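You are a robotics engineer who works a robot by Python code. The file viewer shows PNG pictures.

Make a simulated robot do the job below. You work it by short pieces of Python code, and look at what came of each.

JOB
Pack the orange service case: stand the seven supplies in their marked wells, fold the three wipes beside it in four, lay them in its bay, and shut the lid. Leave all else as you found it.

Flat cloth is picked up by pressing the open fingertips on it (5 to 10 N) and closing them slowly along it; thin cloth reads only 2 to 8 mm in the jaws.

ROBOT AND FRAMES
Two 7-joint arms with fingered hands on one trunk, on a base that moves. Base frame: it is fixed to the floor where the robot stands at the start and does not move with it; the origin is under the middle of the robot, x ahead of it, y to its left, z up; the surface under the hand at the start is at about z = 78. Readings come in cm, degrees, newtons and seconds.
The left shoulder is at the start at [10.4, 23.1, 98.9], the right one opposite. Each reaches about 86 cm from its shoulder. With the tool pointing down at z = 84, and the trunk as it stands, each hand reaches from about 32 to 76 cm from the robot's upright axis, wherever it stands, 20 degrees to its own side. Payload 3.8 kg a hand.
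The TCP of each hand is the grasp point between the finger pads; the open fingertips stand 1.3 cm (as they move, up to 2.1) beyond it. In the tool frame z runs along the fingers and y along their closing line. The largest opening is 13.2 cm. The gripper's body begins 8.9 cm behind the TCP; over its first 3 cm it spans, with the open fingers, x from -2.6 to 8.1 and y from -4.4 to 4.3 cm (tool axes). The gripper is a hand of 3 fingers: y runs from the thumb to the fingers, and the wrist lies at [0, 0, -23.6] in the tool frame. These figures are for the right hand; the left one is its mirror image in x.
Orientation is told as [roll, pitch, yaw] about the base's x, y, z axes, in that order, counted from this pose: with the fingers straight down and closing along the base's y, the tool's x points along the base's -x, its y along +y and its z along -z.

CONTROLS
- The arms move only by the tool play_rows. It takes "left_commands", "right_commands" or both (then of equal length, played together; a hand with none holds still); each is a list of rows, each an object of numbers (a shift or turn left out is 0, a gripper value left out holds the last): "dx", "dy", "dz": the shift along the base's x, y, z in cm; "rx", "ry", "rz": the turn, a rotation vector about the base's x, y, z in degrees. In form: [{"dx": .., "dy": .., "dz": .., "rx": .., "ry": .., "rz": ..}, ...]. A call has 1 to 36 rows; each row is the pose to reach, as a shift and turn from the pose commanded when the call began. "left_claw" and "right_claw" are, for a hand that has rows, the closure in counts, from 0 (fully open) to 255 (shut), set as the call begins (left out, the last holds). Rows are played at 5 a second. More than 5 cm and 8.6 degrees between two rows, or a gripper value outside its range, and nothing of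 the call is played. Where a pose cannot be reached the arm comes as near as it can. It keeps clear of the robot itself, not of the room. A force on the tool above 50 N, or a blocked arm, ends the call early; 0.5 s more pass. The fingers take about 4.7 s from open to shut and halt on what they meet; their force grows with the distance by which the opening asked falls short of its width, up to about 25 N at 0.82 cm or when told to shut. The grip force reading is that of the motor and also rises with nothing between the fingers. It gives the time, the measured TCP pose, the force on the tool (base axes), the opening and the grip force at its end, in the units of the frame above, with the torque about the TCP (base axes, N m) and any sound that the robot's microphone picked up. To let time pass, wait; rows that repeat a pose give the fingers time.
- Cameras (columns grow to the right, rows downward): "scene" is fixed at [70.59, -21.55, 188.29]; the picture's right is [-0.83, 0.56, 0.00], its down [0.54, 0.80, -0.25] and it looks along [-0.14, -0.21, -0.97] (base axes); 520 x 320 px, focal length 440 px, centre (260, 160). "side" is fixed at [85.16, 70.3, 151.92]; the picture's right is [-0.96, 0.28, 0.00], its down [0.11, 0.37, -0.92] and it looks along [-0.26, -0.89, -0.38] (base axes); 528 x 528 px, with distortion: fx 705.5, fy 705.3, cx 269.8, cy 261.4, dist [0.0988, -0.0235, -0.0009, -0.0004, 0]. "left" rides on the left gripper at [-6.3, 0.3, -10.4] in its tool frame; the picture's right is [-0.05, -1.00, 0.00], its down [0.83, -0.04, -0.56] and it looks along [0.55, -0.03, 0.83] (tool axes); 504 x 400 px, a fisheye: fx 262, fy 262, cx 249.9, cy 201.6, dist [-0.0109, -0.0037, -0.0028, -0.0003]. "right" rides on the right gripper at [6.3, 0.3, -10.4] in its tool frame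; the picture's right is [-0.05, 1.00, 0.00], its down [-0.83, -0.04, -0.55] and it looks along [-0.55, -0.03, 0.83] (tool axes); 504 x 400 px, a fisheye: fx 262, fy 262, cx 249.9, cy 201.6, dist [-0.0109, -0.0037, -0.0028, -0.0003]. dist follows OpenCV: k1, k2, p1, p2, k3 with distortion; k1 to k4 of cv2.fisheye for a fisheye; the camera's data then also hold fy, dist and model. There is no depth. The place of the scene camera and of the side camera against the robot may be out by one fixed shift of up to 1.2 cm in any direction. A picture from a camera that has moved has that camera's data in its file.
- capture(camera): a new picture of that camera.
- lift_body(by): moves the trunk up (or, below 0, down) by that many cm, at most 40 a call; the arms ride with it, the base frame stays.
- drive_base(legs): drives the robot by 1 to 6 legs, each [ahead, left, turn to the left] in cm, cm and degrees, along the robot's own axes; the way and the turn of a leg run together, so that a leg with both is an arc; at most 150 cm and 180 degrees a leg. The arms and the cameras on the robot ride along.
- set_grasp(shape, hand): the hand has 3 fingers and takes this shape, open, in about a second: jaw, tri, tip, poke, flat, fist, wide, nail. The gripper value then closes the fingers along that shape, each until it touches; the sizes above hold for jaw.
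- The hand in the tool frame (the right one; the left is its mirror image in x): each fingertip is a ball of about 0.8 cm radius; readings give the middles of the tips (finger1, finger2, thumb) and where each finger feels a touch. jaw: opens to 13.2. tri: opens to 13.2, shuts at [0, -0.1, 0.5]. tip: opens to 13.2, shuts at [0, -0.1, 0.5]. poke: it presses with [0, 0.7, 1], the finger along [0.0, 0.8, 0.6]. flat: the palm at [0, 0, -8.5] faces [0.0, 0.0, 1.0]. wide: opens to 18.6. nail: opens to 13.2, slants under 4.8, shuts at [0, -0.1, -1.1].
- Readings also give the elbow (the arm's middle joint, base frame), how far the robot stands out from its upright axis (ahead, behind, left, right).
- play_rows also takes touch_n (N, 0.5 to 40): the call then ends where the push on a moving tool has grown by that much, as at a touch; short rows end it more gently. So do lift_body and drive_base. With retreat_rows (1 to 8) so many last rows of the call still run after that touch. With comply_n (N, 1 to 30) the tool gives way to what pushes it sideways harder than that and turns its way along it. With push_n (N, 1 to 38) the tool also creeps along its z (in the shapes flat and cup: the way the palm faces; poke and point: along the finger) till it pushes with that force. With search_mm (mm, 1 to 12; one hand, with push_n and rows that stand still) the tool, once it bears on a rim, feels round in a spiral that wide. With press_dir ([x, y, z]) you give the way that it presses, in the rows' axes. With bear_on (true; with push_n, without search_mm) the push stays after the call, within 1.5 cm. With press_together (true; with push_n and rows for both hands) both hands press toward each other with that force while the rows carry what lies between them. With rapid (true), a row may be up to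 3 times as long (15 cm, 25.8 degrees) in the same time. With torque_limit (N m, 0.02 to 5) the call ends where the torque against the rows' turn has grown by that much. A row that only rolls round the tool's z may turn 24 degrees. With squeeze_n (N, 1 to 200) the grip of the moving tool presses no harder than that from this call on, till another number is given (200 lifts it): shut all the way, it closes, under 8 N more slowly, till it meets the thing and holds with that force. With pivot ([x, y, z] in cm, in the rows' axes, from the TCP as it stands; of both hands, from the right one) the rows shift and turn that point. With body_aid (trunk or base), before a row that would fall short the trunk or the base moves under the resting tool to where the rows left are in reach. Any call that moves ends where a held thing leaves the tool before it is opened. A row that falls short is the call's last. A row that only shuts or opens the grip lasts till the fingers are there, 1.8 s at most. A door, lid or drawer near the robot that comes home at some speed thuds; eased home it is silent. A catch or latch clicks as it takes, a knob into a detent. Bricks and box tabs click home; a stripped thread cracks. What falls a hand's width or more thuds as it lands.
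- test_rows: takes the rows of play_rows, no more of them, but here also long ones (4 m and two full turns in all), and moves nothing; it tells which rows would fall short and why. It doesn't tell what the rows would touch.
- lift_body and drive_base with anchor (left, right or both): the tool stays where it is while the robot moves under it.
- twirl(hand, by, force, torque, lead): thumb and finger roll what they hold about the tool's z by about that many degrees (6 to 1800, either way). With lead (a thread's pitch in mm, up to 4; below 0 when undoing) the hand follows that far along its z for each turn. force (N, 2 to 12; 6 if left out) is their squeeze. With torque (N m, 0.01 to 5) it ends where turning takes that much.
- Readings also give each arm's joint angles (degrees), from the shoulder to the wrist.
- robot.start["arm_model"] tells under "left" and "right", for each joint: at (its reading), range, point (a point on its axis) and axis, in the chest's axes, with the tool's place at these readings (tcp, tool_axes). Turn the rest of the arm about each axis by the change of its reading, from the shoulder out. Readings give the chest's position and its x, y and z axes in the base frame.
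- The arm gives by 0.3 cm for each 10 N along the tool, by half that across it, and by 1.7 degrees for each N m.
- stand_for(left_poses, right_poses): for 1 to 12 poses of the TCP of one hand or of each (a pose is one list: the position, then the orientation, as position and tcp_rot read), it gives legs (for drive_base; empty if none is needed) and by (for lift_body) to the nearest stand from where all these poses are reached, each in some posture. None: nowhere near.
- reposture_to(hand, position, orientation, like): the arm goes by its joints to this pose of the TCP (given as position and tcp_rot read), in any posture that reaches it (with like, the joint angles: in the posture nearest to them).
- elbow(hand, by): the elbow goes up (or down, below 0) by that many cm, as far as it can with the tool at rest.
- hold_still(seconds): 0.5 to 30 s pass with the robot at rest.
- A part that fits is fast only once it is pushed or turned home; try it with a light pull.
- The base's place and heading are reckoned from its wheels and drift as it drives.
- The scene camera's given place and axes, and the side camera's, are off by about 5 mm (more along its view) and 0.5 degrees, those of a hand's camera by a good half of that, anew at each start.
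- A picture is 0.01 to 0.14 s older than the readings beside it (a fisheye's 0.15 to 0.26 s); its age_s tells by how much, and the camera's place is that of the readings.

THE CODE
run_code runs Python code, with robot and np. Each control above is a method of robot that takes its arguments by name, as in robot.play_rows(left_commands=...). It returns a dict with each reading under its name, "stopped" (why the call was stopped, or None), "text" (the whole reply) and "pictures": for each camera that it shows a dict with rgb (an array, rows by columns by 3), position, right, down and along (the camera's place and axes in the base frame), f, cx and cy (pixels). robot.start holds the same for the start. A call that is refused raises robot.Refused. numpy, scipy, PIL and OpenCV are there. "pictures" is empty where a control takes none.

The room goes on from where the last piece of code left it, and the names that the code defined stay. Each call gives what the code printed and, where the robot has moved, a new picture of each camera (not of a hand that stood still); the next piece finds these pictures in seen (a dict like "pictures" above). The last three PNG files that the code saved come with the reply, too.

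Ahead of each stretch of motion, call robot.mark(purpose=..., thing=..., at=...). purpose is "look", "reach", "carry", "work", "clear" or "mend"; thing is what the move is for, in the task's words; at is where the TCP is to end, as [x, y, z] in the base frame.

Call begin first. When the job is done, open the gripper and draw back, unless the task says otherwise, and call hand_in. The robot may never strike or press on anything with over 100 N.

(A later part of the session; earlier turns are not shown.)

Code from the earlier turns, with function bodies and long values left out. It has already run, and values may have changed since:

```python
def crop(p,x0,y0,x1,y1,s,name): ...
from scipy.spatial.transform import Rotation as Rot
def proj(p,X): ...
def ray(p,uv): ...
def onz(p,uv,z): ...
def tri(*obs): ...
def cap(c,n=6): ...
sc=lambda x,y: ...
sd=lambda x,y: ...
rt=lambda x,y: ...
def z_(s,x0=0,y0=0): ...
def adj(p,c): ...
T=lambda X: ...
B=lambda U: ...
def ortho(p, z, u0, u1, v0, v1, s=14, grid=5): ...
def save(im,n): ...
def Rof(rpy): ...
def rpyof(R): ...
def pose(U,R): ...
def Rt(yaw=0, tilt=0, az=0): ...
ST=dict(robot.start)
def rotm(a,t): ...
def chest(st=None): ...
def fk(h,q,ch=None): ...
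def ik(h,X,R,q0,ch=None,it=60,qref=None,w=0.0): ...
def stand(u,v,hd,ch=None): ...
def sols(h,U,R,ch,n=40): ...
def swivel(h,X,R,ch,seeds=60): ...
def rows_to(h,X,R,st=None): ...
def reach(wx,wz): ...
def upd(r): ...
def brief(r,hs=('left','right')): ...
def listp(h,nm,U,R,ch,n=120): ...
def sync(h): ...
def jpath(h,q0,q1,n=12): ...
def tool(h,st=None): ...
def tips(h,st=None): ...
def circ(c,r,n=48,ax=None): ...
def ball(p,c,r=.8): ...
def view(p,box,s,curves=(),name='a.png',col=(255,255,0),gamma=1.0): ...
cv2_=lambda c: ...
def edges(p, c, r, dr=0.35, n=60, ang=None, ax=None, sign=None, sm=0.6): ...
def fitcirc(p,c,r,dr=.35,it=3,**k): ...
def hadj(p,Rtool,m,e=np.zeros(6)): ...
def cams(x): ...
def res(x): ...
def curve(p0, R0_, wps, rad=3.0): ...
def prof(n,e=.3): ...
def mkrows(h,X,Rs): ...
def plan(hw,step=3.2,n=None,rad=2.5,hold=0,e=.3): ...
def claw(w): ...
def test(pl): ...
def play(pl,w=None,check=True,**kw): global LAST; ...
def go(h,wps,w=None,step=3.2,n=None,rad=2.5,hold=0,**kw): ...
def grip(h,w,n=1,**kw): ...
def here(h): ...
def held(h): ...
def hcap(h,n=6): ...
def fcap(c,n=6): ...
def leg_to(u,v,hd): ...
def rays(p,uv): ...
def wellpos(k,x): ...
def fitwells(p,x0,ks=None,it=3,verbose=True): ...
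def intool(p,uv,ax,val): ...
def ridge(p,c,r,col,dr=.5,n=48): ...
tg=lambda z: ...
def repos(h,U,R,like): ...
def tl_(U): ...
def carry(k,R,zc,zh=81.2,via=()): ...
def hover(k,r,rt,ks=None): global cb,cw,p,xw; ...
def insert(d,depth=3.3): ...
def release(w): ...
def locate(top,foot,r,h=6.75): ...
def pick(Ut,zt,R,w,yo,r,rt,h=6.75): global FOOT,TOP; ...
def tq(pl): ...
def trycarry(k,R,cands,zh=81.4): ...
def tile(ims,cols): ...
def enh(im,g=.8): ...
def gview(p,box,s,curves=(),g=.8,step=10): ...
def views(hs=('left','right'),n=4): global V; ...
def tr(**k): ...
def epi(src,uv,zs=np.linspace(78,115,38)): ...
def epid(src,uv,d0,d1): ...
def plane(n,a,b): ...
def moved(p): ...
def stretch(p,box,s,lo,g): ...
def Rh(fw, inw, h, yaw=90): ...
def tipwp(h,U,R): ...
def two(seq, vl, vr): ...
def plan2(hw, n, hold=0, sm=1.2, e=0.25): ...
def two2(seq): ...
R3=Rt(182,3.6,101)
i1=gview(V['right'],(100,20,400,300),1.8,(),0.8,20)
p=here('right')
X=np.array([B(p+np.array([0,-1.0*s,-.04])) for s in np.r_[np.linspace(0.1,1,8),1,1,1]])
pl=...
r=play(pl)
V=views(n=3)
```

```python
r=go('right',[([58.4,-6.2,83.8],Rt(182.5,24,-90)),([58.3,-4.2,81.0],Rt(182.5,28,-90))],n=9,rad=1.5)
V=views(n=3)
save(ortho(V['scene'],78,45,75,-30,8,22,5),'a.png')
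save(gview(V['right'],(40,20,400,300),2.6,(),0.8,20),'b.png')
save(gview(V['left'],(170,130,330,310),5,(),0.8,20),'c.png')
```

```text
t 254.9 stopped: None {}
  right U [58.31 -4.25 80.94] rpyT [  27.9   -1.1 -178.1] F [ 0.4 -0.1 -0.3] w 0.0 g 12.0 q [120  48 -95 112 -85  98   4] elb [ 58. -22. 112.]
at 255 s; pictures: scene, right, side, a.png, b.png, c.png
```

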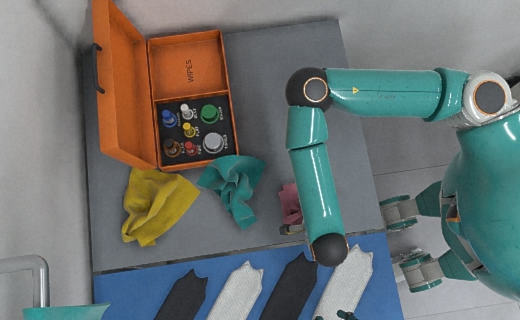

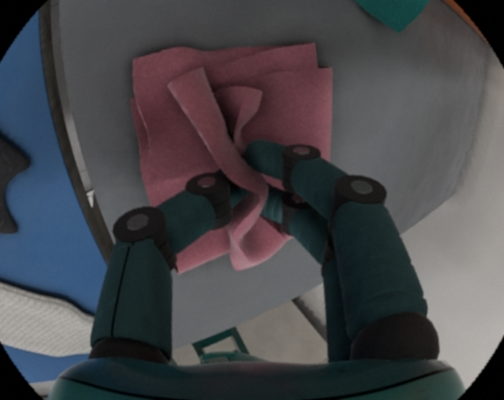

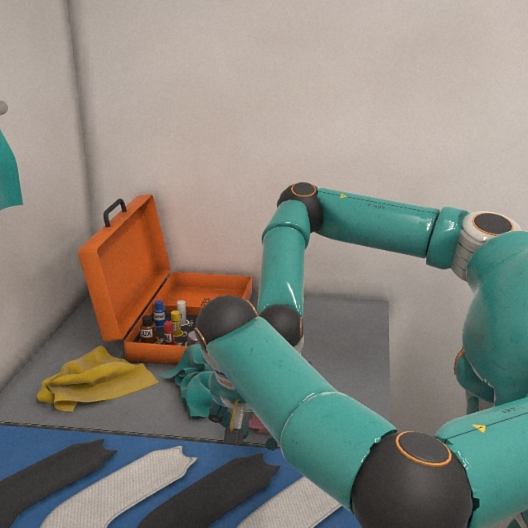

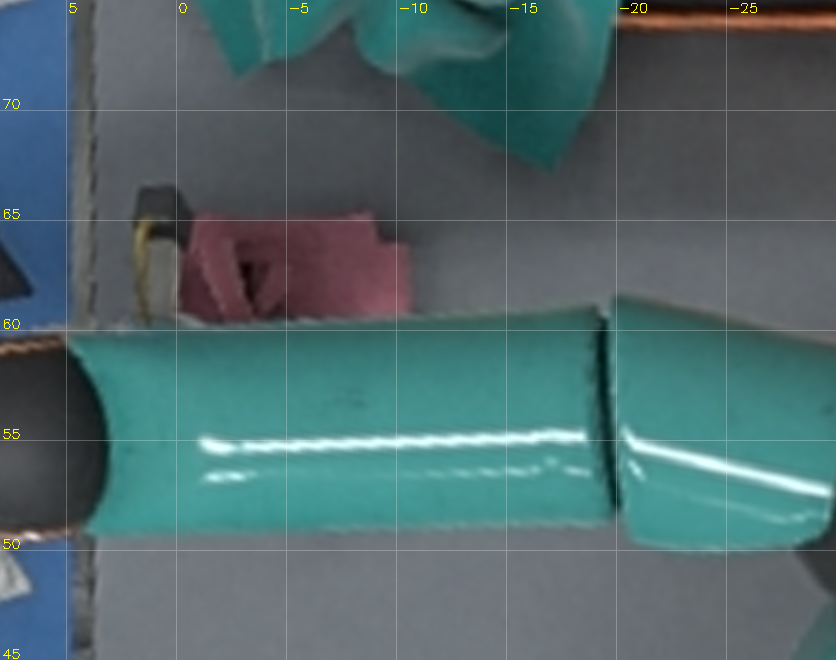

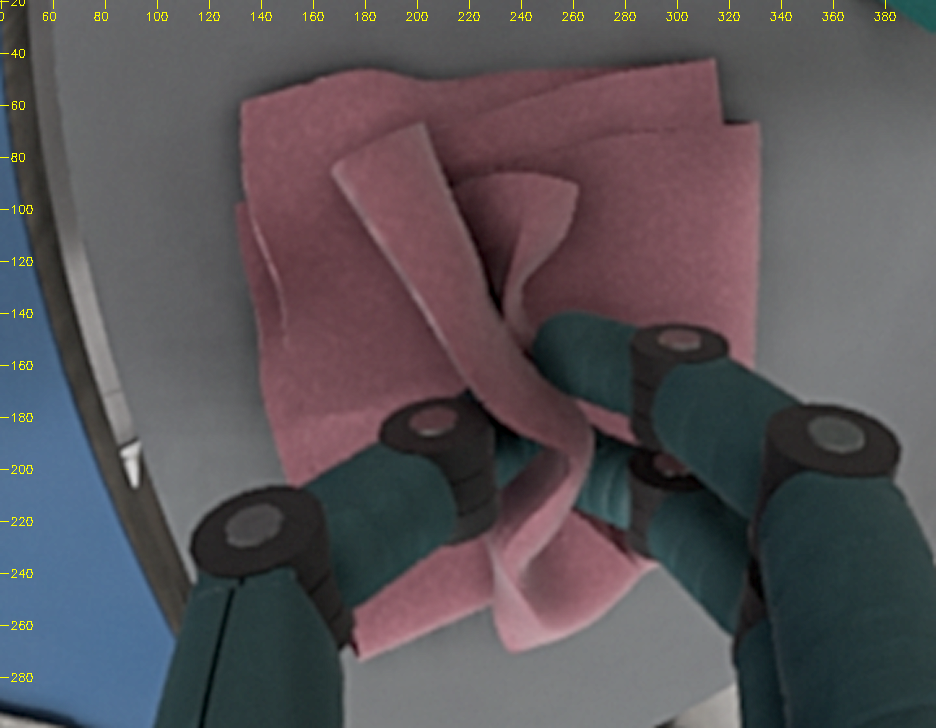

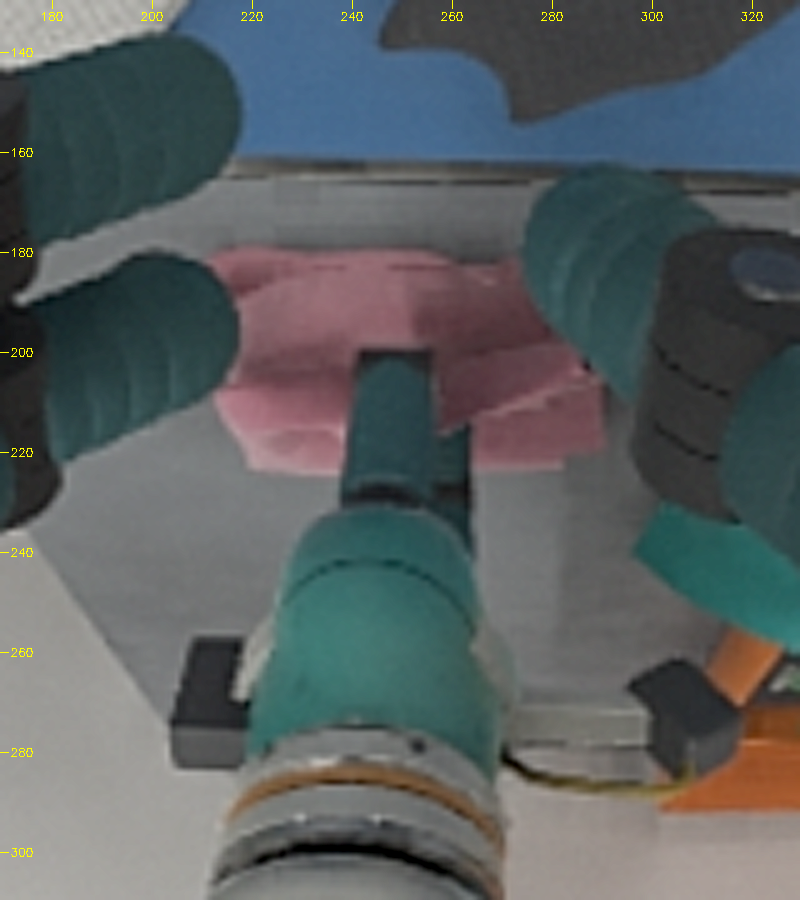

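```python
robot.mark(purpose='work',thing='pink wipe (brush the folded end flat)',at=[float(x) for x in B([58.2,2.8,83])])
r=go('right',[([58.3,-4.0,80.9],Rt(182.5,16,-90))],n=6,w=2.8,squeeze_n=200)
r=go('right',[([58.25,-1.5,80.6],Rt(182.5,6,-90)),([58.2,2.2,80.6],Rt(182.5,2,-90)),([58.2,3.0,82.5],Rt(182.5)),([58.2,1.5,85],Rt(182.5))],step=2.0,rad=1.0)
V=views(n=3)
save(ortho(V['scene'],78,45,75,-30,8,22,5),'a.png')
save(gview(V['right'],(140,20,500,300),2.6,(),0.8,20),'b.png')
save(gview(V['left'],(170,130,330,310),5,(),0.8,20),'c.png')
```

```text
t 256.4 stopped: None {}
  right U [58.29 -3.99 80.8 ] rpyT [  16.1   -0.6 -177.9] F [ 0.4 -0.1 -0.5] w 2.84 g 0.1 q [117  56 -91 118 -88  90   2] elb [ 57. -26. 112.]
t 258.7 stopped: None {}
  right U [58.16  1.5  84.9 ] rpyT [   0.1   -0.2 -177.7] F [ 0.3 -0.3 -0.2] w 2.84 g 0.1 q [118  60 -83 120 -84  81   0] elb [ 57. -28. 113.]
at 259 s; pictures: scene, right, side, a.png, b.png, c.png
```

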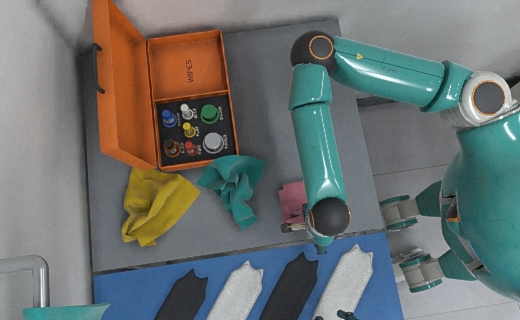

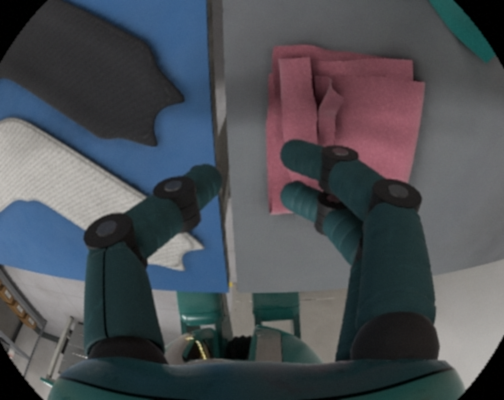

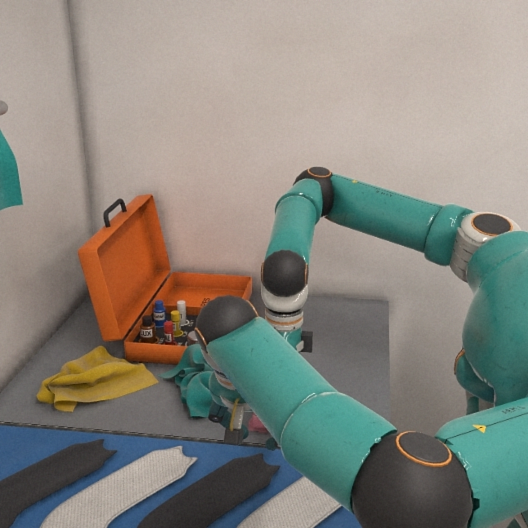

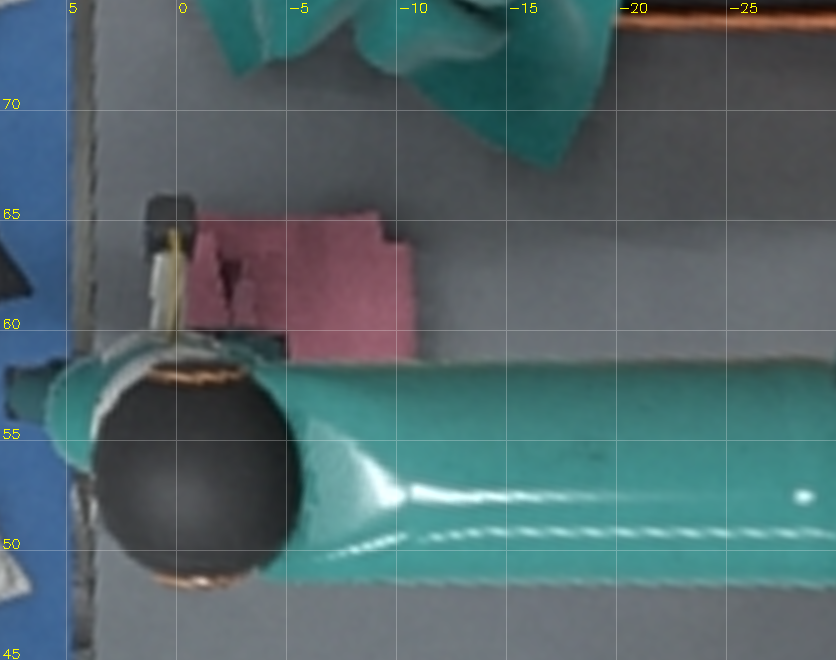

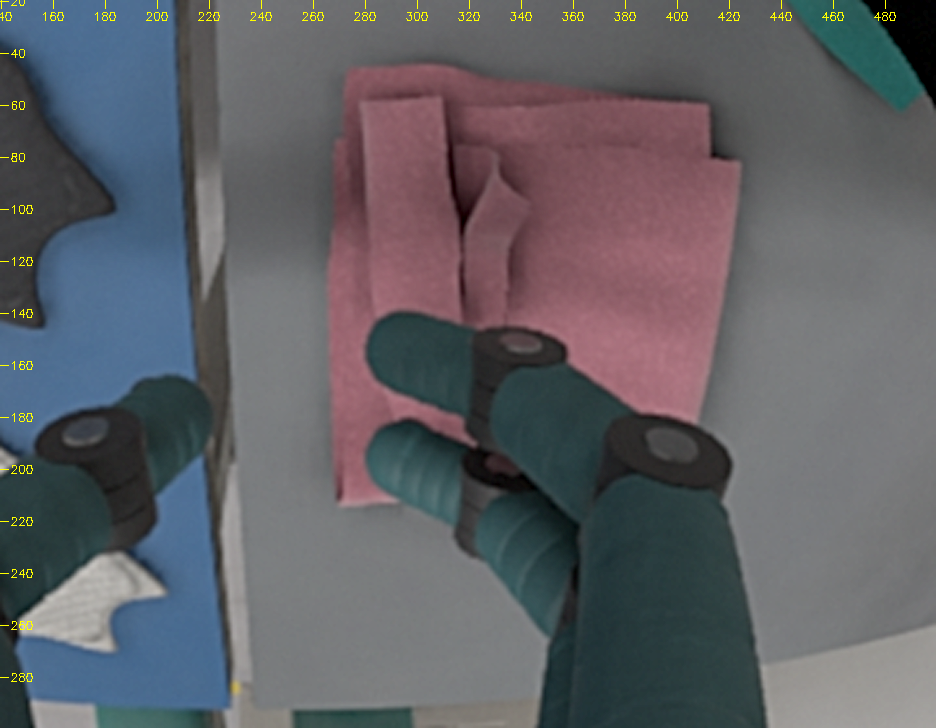

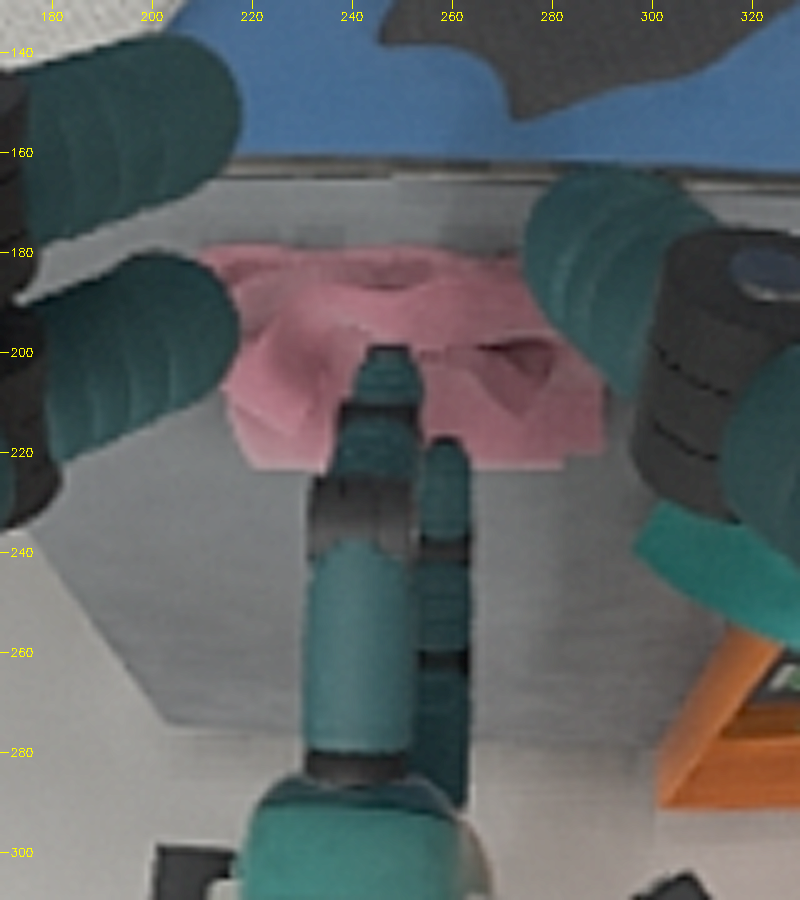

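```python
robot.mark(purpose='reach',thing='folded pink wipe',at=[float(x) for x in B([58.6,-9.6,79.6])])
r=go('right',[([58.4,-5,85],Rt(182.5)),([58.6,-9.6,82.8],Rt(182.5,1.5,90))],step=2.8,w=3.9)
V=views(n=3)
save(ortho(V['right'],78.4,48,70,-18,6,36,2),'a.png')
save(gview(V['right'],(40,20,400,300),2.6,(),0.8,20),'b.png')
save(gview(V['left'],(170,130,330,310),5,(),0.8,20),'c.png')
```

```text
t 260.4 stopped: None {}
  right U [58.58 -9.64 82.75] rpyT [  -1.2    0.1 -177.7] F [ 0.2 -0.2  0. ] w 3.91 g 0.1 q [110  81 -84 128 -87  76 -13] elb [ 50. -38. 113.]
at 260 s; pictures: scene, right, side, a.png, b.png, c.png
```

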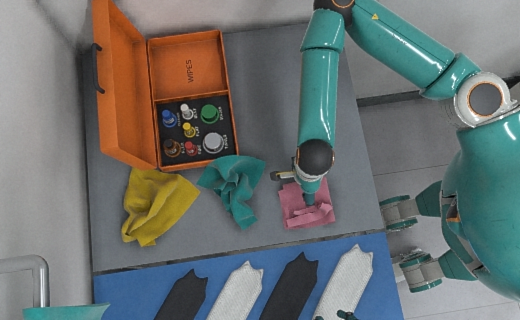

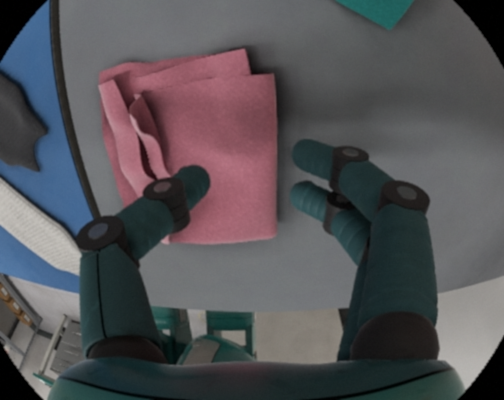

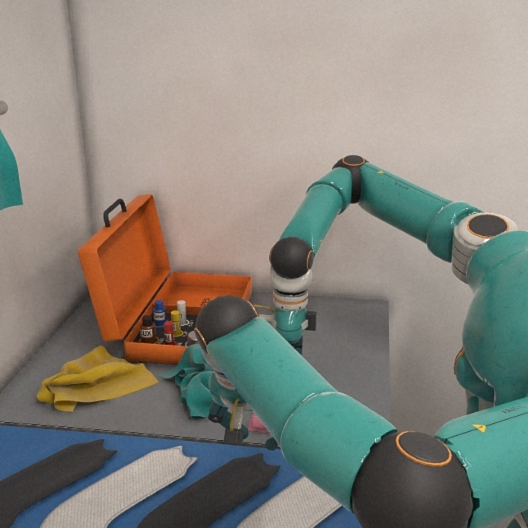

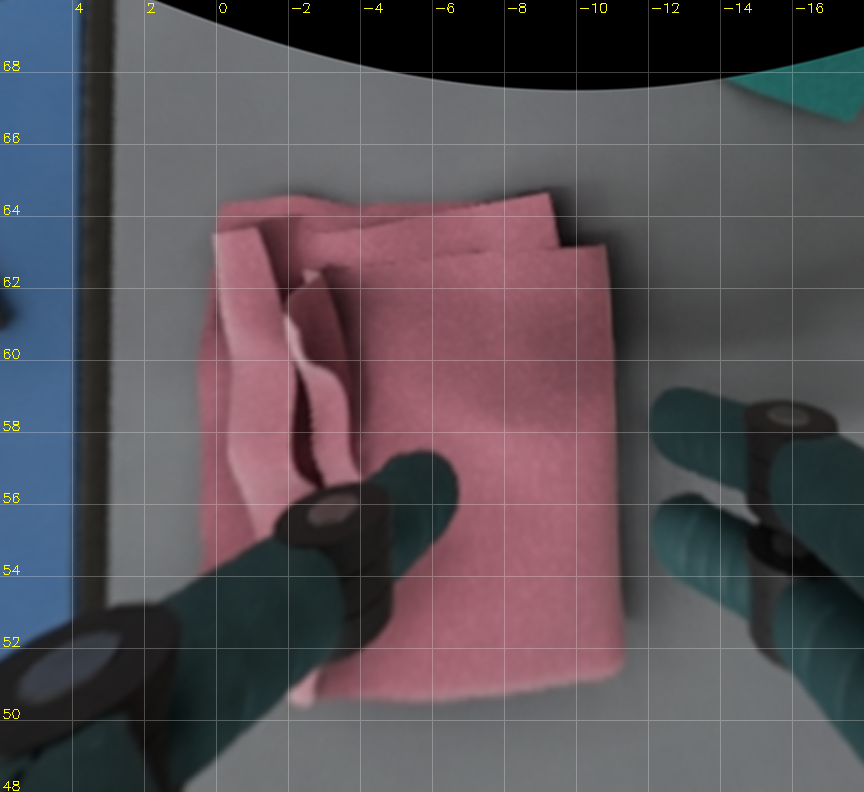

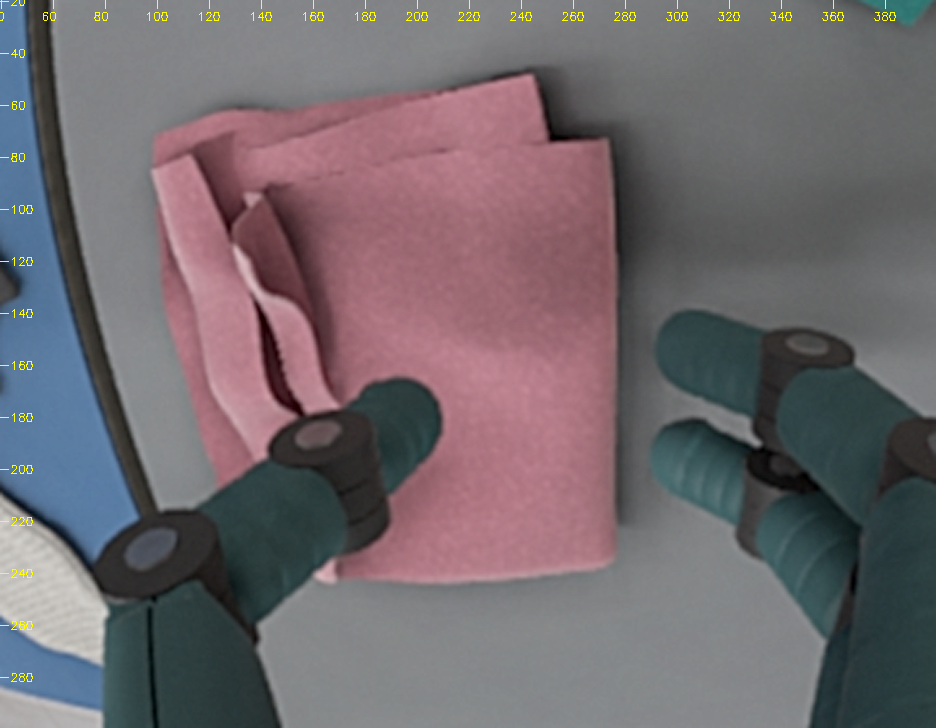

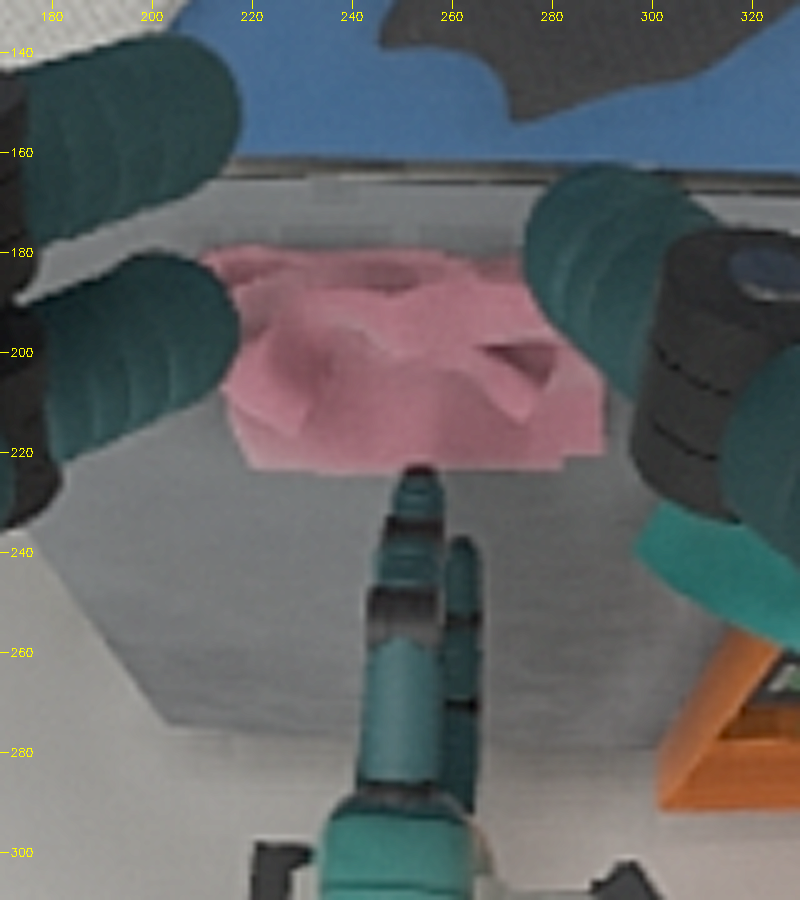

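```python
R4=Rt(182.3,2.2,100)
r=go('right',[([58.3,-9.75,80.4],R4)],n=4)
r=go('right',[([58.3,-9.75,78.9],R4)],n=4,touch_n=2)
print(np.array([T(x) for x in tips('right')]).round(2),r['right_wrist_torque'])
V=views(n=2);i1=gview(V['right'],(100,20,400,300),1.8,(),0.8,20)
p=here('right')
X=np.array([B(p+np.array([0,2.1*s,-.03])) for s in np.r_[np.linspace(0.1,1,8),1,1,1]])
r=play({'right':(X,Rot.from_matrix([R4]*len(X)))},{'right':0},check=False,squeeze_n=10,push_n=2.5)
V=views(n=3)
save(tile([i1,gview(V['right'],(100,20,400,300),1.8,(),0.8,20)],2),'a.png')
save(gview(V['left'],(170,130,330,310),5,(),0.8,20),'c.png')
print(np.array([T(x) for x in tips('right')]).round(2),r['right_wrist_torque'])
```

```text
t 261.5 stopped: None {}
  right U [58.29 -9.78 80.32] rpyT [  -2.2   -0.4 -177.7] F [ 0.6 -0.1 -0.1] w 3.91 g 0.0 q [107  81 -85 128 -90  73 -13] elb [ 50. -38. 112.]
t 262.9 stopped: stopped in row 4 (right hand): the force on the tool changed by as much as was asked; the commanded pose now lies on the row's line, as far along as the tool got {}
  right U [58.28 -9.74 79.4 ] rpyT [  -2.2   -0.4 -177.7] F [ 0.4 -0.4  0.9] w 3.96 g 0.1 q [106  80 -85 128 -91  73 -13] elb [ 50. -38. 111.]
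[[ 59.69 -12.5   78.73]
 [ 57.16 -12.47  78.81]
 [ 58.16  -6.87  79.16]] [0.05, 0.04, 0.01]
t 265.5 stopped: None {}
  right U [58.34 -7.7  79.51] rpyT [  -2.1   -0.3 -177.8] F [ 0.5 -1.4  1.9] w 0.0 g 9.5 q [107  76 -85 127 -91  74 -10] elb [ 52. -37. 111.]
[[59.5  -8.06 78.91]
 [57.09 -8.2  78.93]
 [58.36 -6.93 79.03]] [0.04, 0.02, -0.02]
at 265 s; pictures: scene, right, side, a.png, c.png
```

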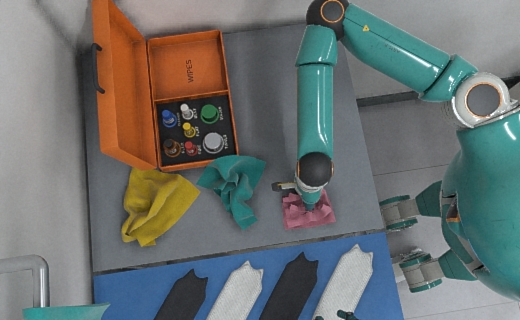

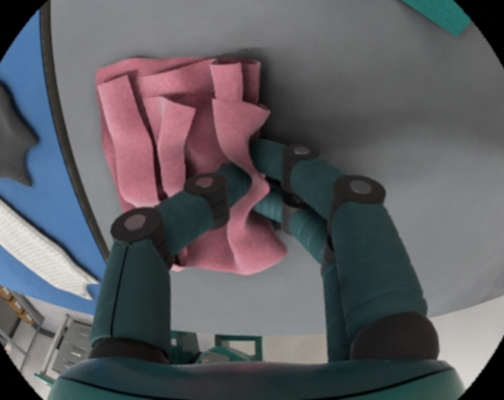

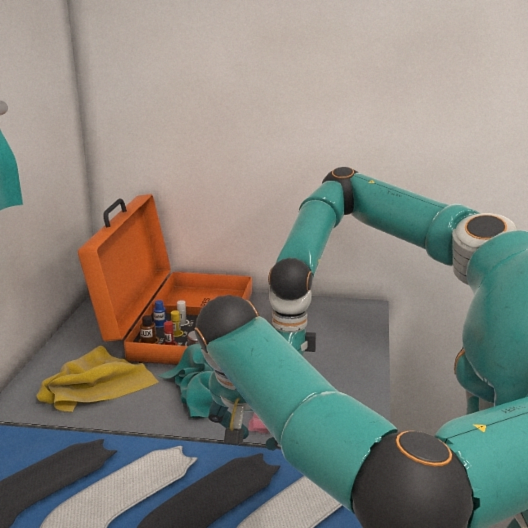

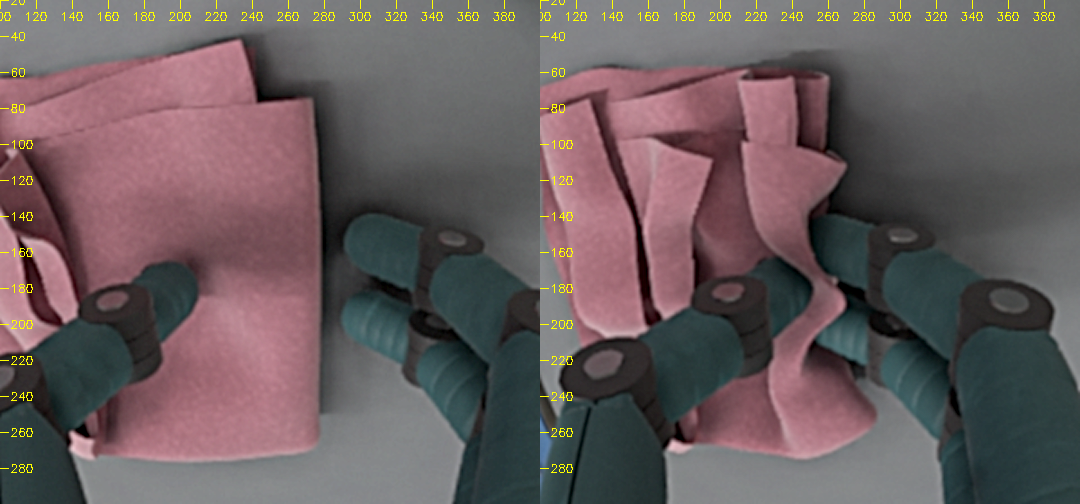

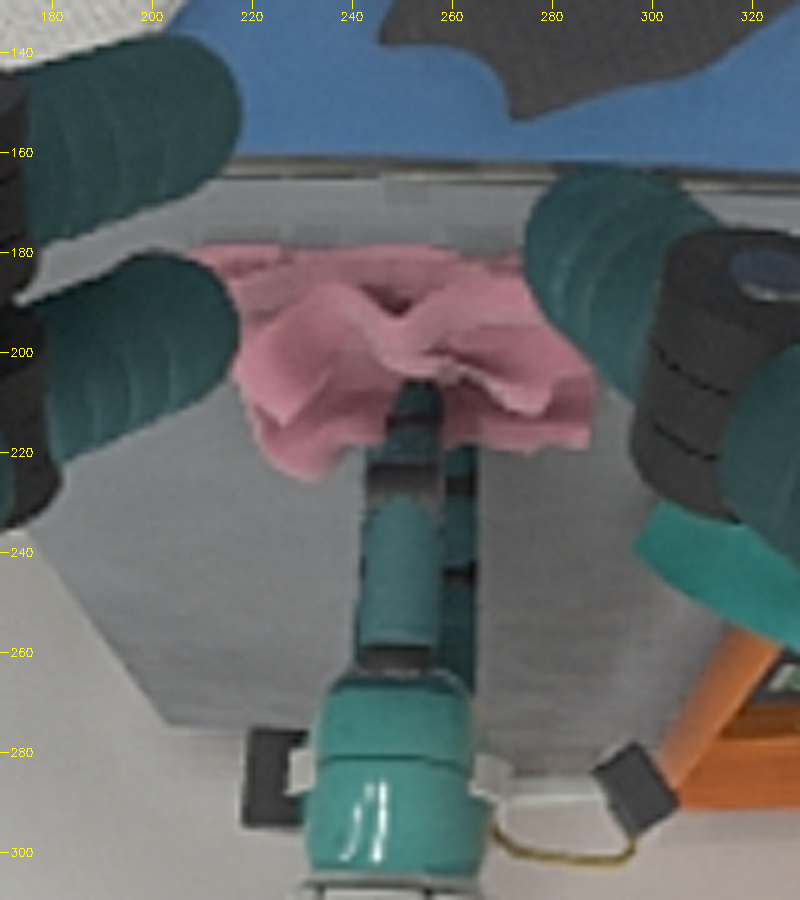

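```python
robot.mark(purpose='carry',thing='folded pink wipe to the wipes bay',at=[float(x) for x in B([81,-45.3,80.5])])
r=go('right',[([58.3,-6.6,84],Rt(182)),([58.6,-6.5,89],Rt(180)),([59.5,-10,92.5],Rt(172))],step=2.4,rad=2)
V=views(n=3)
save(gview(V['right'],(100,20,400,300),3,(),0.8,20),'a.png')
save(gview(V['left'],(170,200,330,360),5,(),0.8,20),'c.png')
save(gview(V['scene'],(250,140,370,240),7,(),0.8,20),'b.png')
```

```text
t 267.4 stopped: None {}
  right U [59.48 -9.97 92.44] rpyT [ -0.1   0.1 172.2] F [ 0.3 -0.3 -0.3] w 0.0 g 10.5 q [120  83 -77 124 -74  88  -7] elb [ 49. -38. 116.]
at 268 s; pictures: scene, right, side, a.png, c.png, b.png
```

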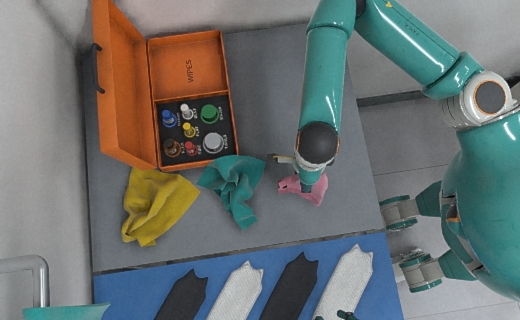

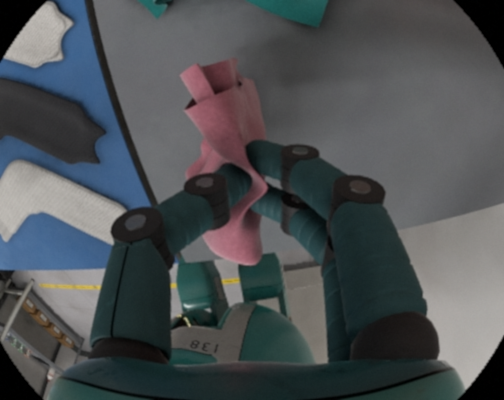

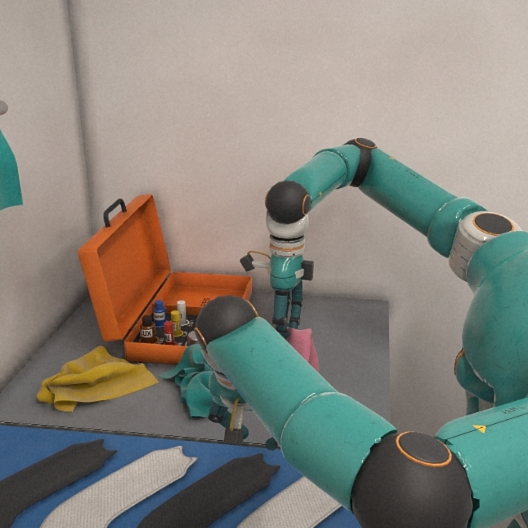

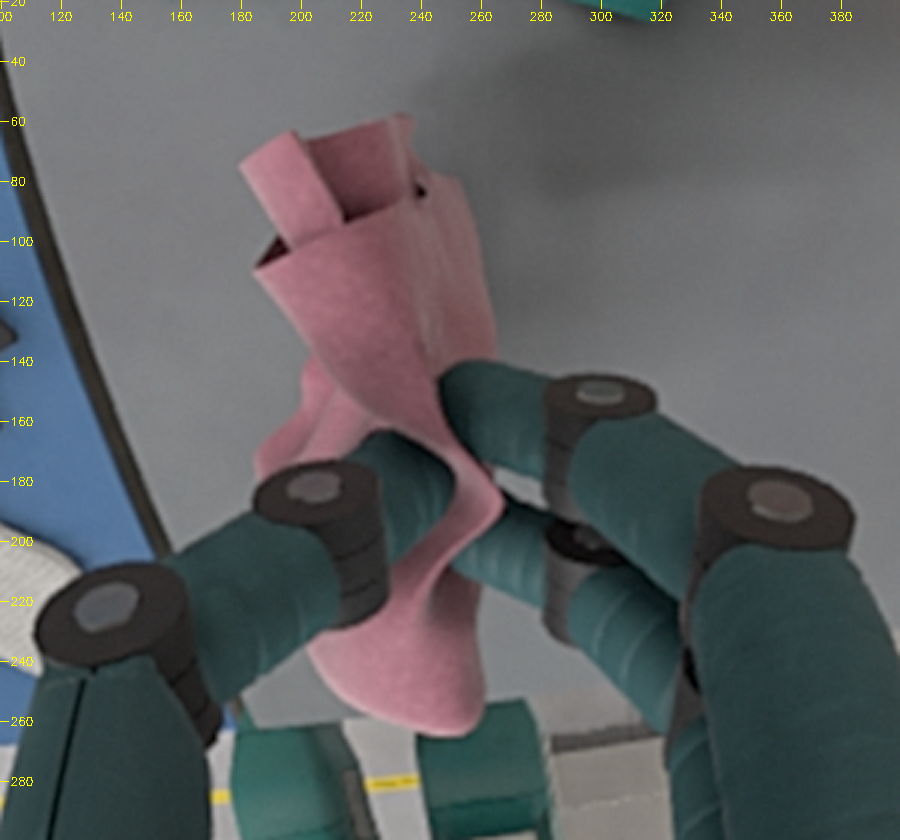

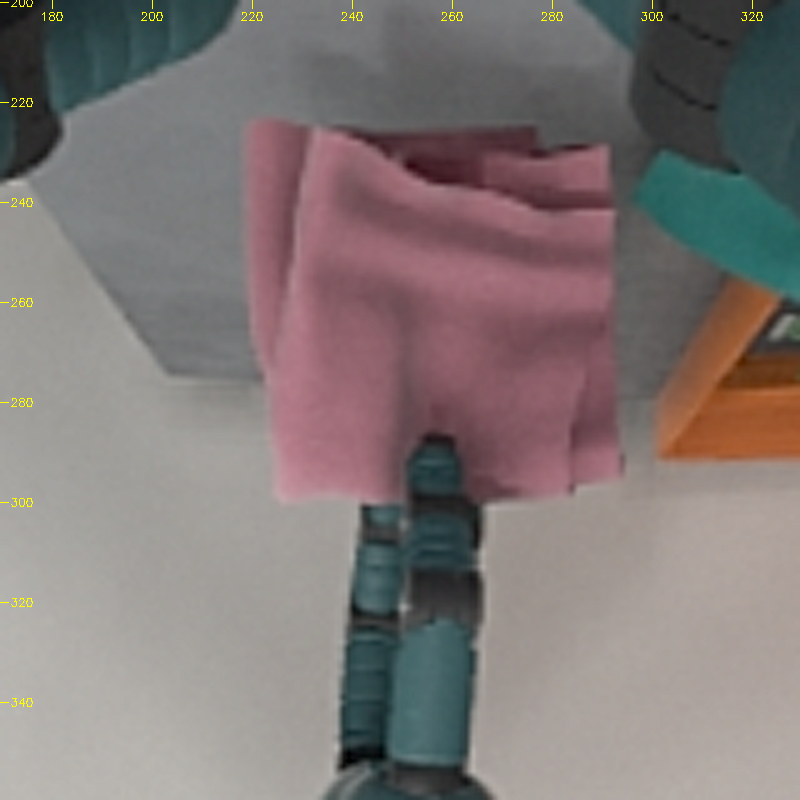

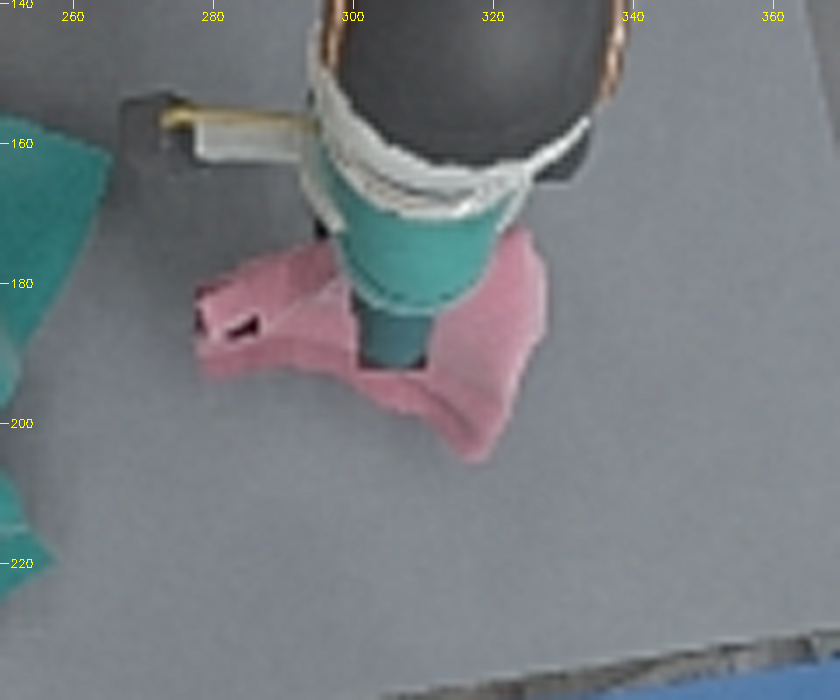

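```python
print(tr(left=(233,226),scene=(318,205)))
print(tr(left=(294,296),right=(198,64)))
print(tr(left=(284,298),right=(186,108)))
print(tr(left=(226,299),right=(250,264)))
for uv in [(221,224),(277,225),(291,229),(292,242),(233,226),(260,299)]:
    o=V['left']['position'];d=ray(V['left'],uv);o_,d_=T(o),T(d);s=(-10-o_[1])/d_[1];print(uv,(o_+s*d_).round(1))
wps=[([63,-24,93.5],Rt(150,4,0)),([70,-39,94],Rt(115,12,0)),([80,-45,93.5],Rt(95,20,0)),([88.5,-45.3,90.5],Rt(90,24,0))]
pl=plan({'right':wps},step=3.2,rad=4);print(len(pl['right'][0]),test(pl))
q=np.array(ST['right_joint angles'])
for U,R in wps+[([86.5,-45.3,86.3],Rt(90,20,0)),([81.5,-45.3,80.5],Rt(90,10,0))]:
    q,e=ik('right',B(U),R,q);print(np.round(q),round(e,2),T(fk('right',q)[2][3]).round(0))
```

```text
(array([56.43, -3.4 , 83.38]), [0.26, 0.26])
(array([65.43, -8.87, 92.34]), [0.18, 0.18])
(array([63.84, -8.06, 92.84]), [0.19, 0.19])
(array([55.2 , -9.04, 93.31]), [0.17, 0.17])
(221, 224) [ 53.1 -10.   79.9]
(277, 225) [ 62.9 -10.   79.8]
(291, 229) [ 65.3 -10.   80.5]
(292, 242) [ 65.4 -10.   82.9]
(233, 226) [ 55.2 -10.   80.2]
(260, 299) [ 60.5 -10.   92.7]
22 True
[117. 104. -79. 119. -76.  87. -11.] 0.0 [ 40. -45. 116.]
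[113. 111. -83.  97. -78.  79.  -5.] 0.0 [ 36. -46. 116.]
[110.  99. -85.  70. -77.  70.  -1.] 0.0 [ 42. -44. 115.]
[108.  82. -85.  44. -73.  65.  -8.] 0.02 [ 50. -39. 112.]
[104.  83. -86.  47. -72.  64.  -6.] 0.0 [ 49. -40. 111.]
[ 99.  84. -88.  52. -70.  67.  -4.] 0.0 [ 48. -40. 109.]
at 268 s; pictures: scene, side
```

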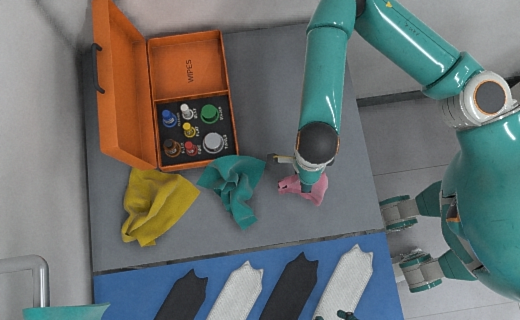

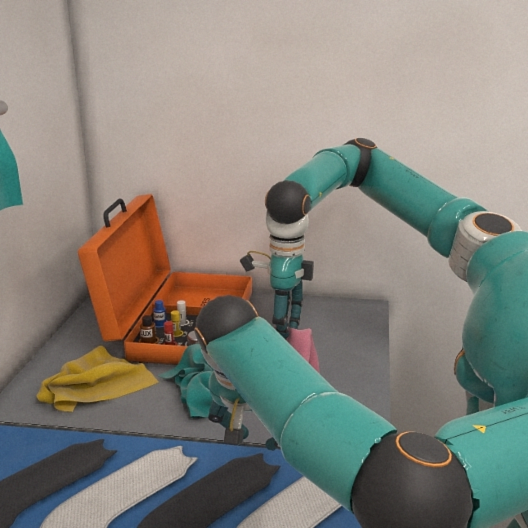

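```python
wps=[([63,-24,95],Rt(150,4,0)),([70,-39,96],Rt(115,10,0)),([79,-45,95.5],Rt(95,15,0)),([85,-45.3,91.5],Rt(90,18,0))]
r=go('right',wps,step=2.8,rad=4)
V=views(('right',),n=3)
save(gview(V['right'],(60,20,420,340),2.6,(),0.8,20),'a.png')
save(gview(V['side'],(110,200,300,350),5,(),0.8,20),'c.png')
save(ortho(V['scene'],80,68,100,-58,-28,28,5),'b.png')
```

```text
t 273.2 stopped: None {}
  right U [ 85.01 -45.24  91.43] rpyT [-18.1   0.   89.9] F [ 0.2 -0.  -0.1] w 0.0 g 10.3 q [108  86 -81  49 -76  73  -5] elb [ 48. -40. 113.]
at 274 s; pictures: scene, right, side, a.png, c.png, b.png
```

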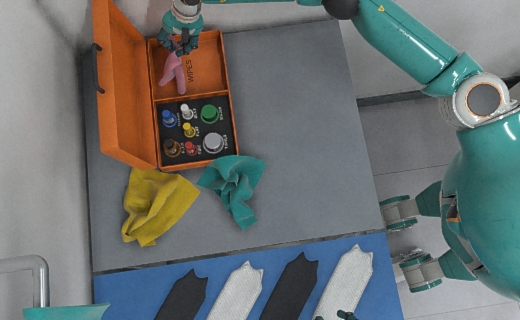

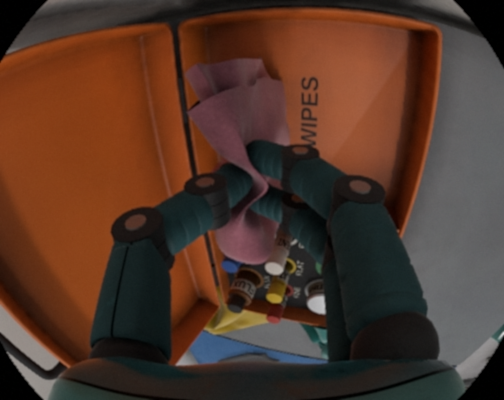

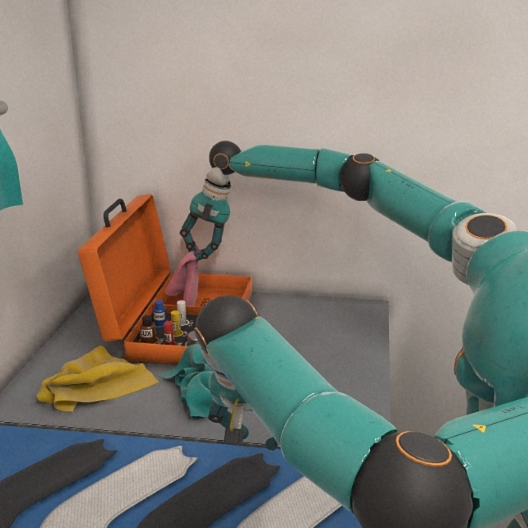

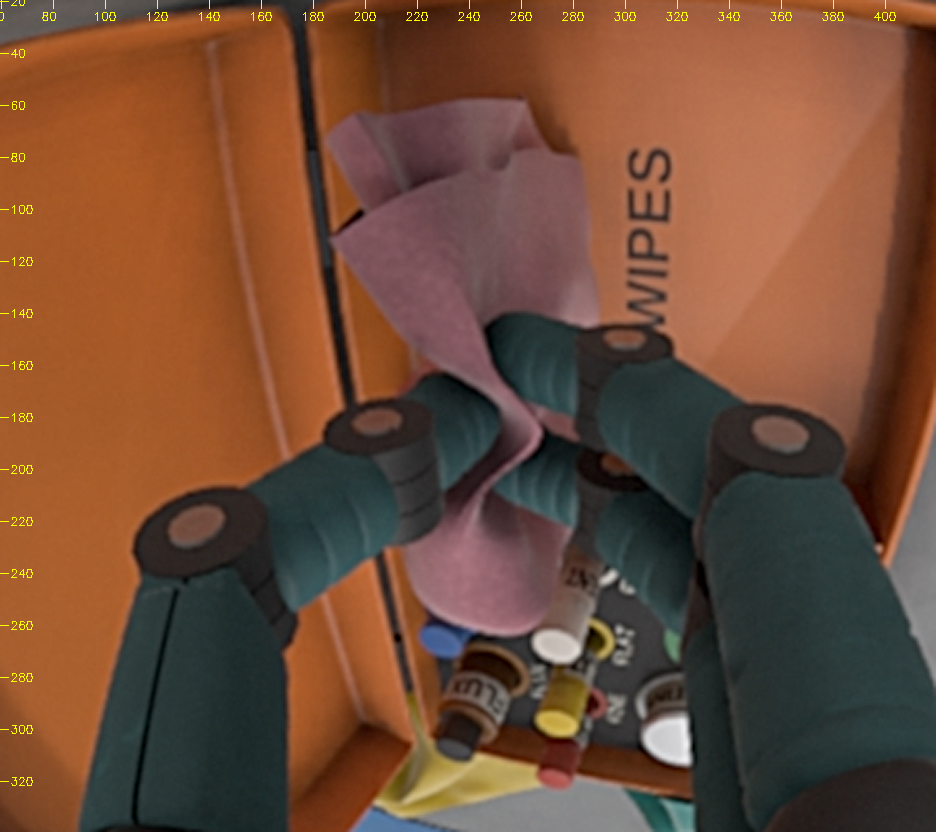

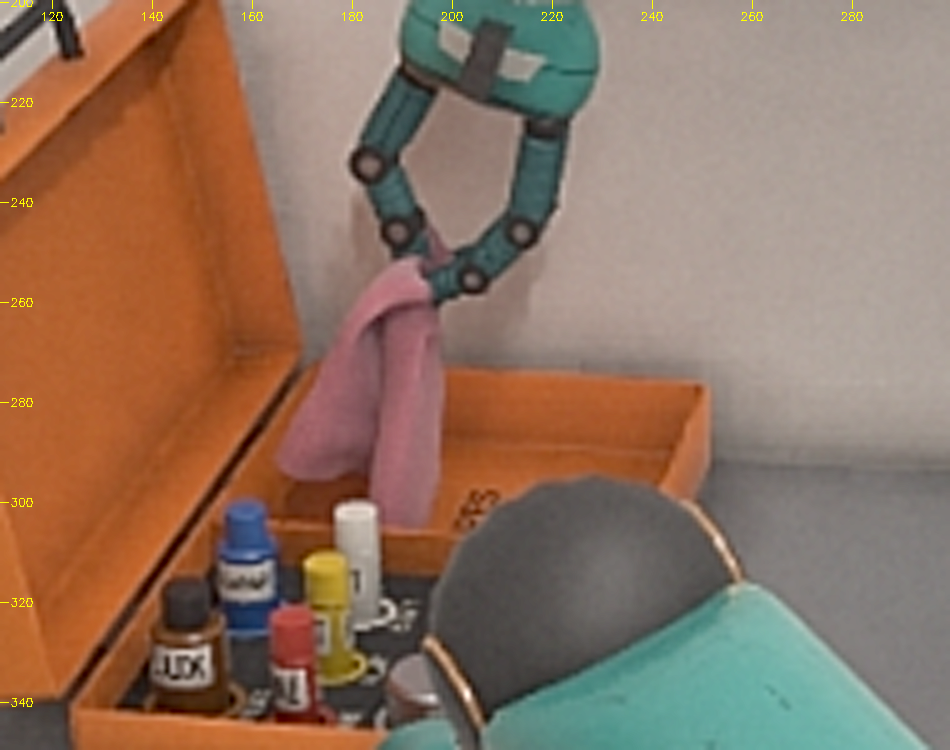

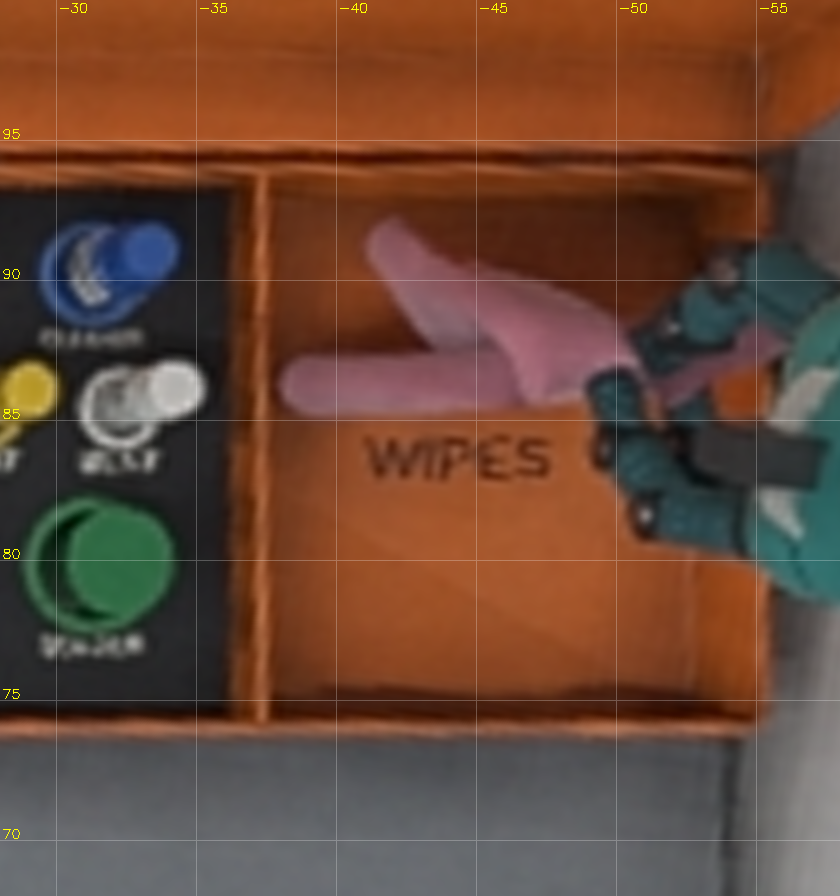

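```python
wps=[([88.4,-45.8,90.6],Rt(90,22,0)),([86.8,-45.8,88.6],Rt(90,20,0)),([84.3,-45.8,86.4],Rt(90,17,0)),([81.8,-45.8,83.4],Rt(90,12,0)),([80.4,-45.8,80.9],Rt(90,9,0))]
r=go('right',wps,step=1.6,rad=1.0)
V=views(('right',),n=3)
save(gview(V['right'],(60,20,420,340),2.6,(),0.8,20),'a.png')
save(gview(V['side'],(110,200,300,350),5,(),0.8,20),'c.png')
save(ortho(V['scene'],79,68,100,-58,-28,28,5),'b.png')
```

```text
t 276.9 stopped: None {}
  right U [ 80.34 -45.73  80.83] rpyT [-9.   0.1 90. ] F [ 0.5 -0.3  0. ] w 0.0 g 9.4 q [ 98  86 -86  54 -71  69  -4] elb [ 48. -41. 110.]
at 277 s; pictures: scene, right, side, a.png, c.png, b.png
```

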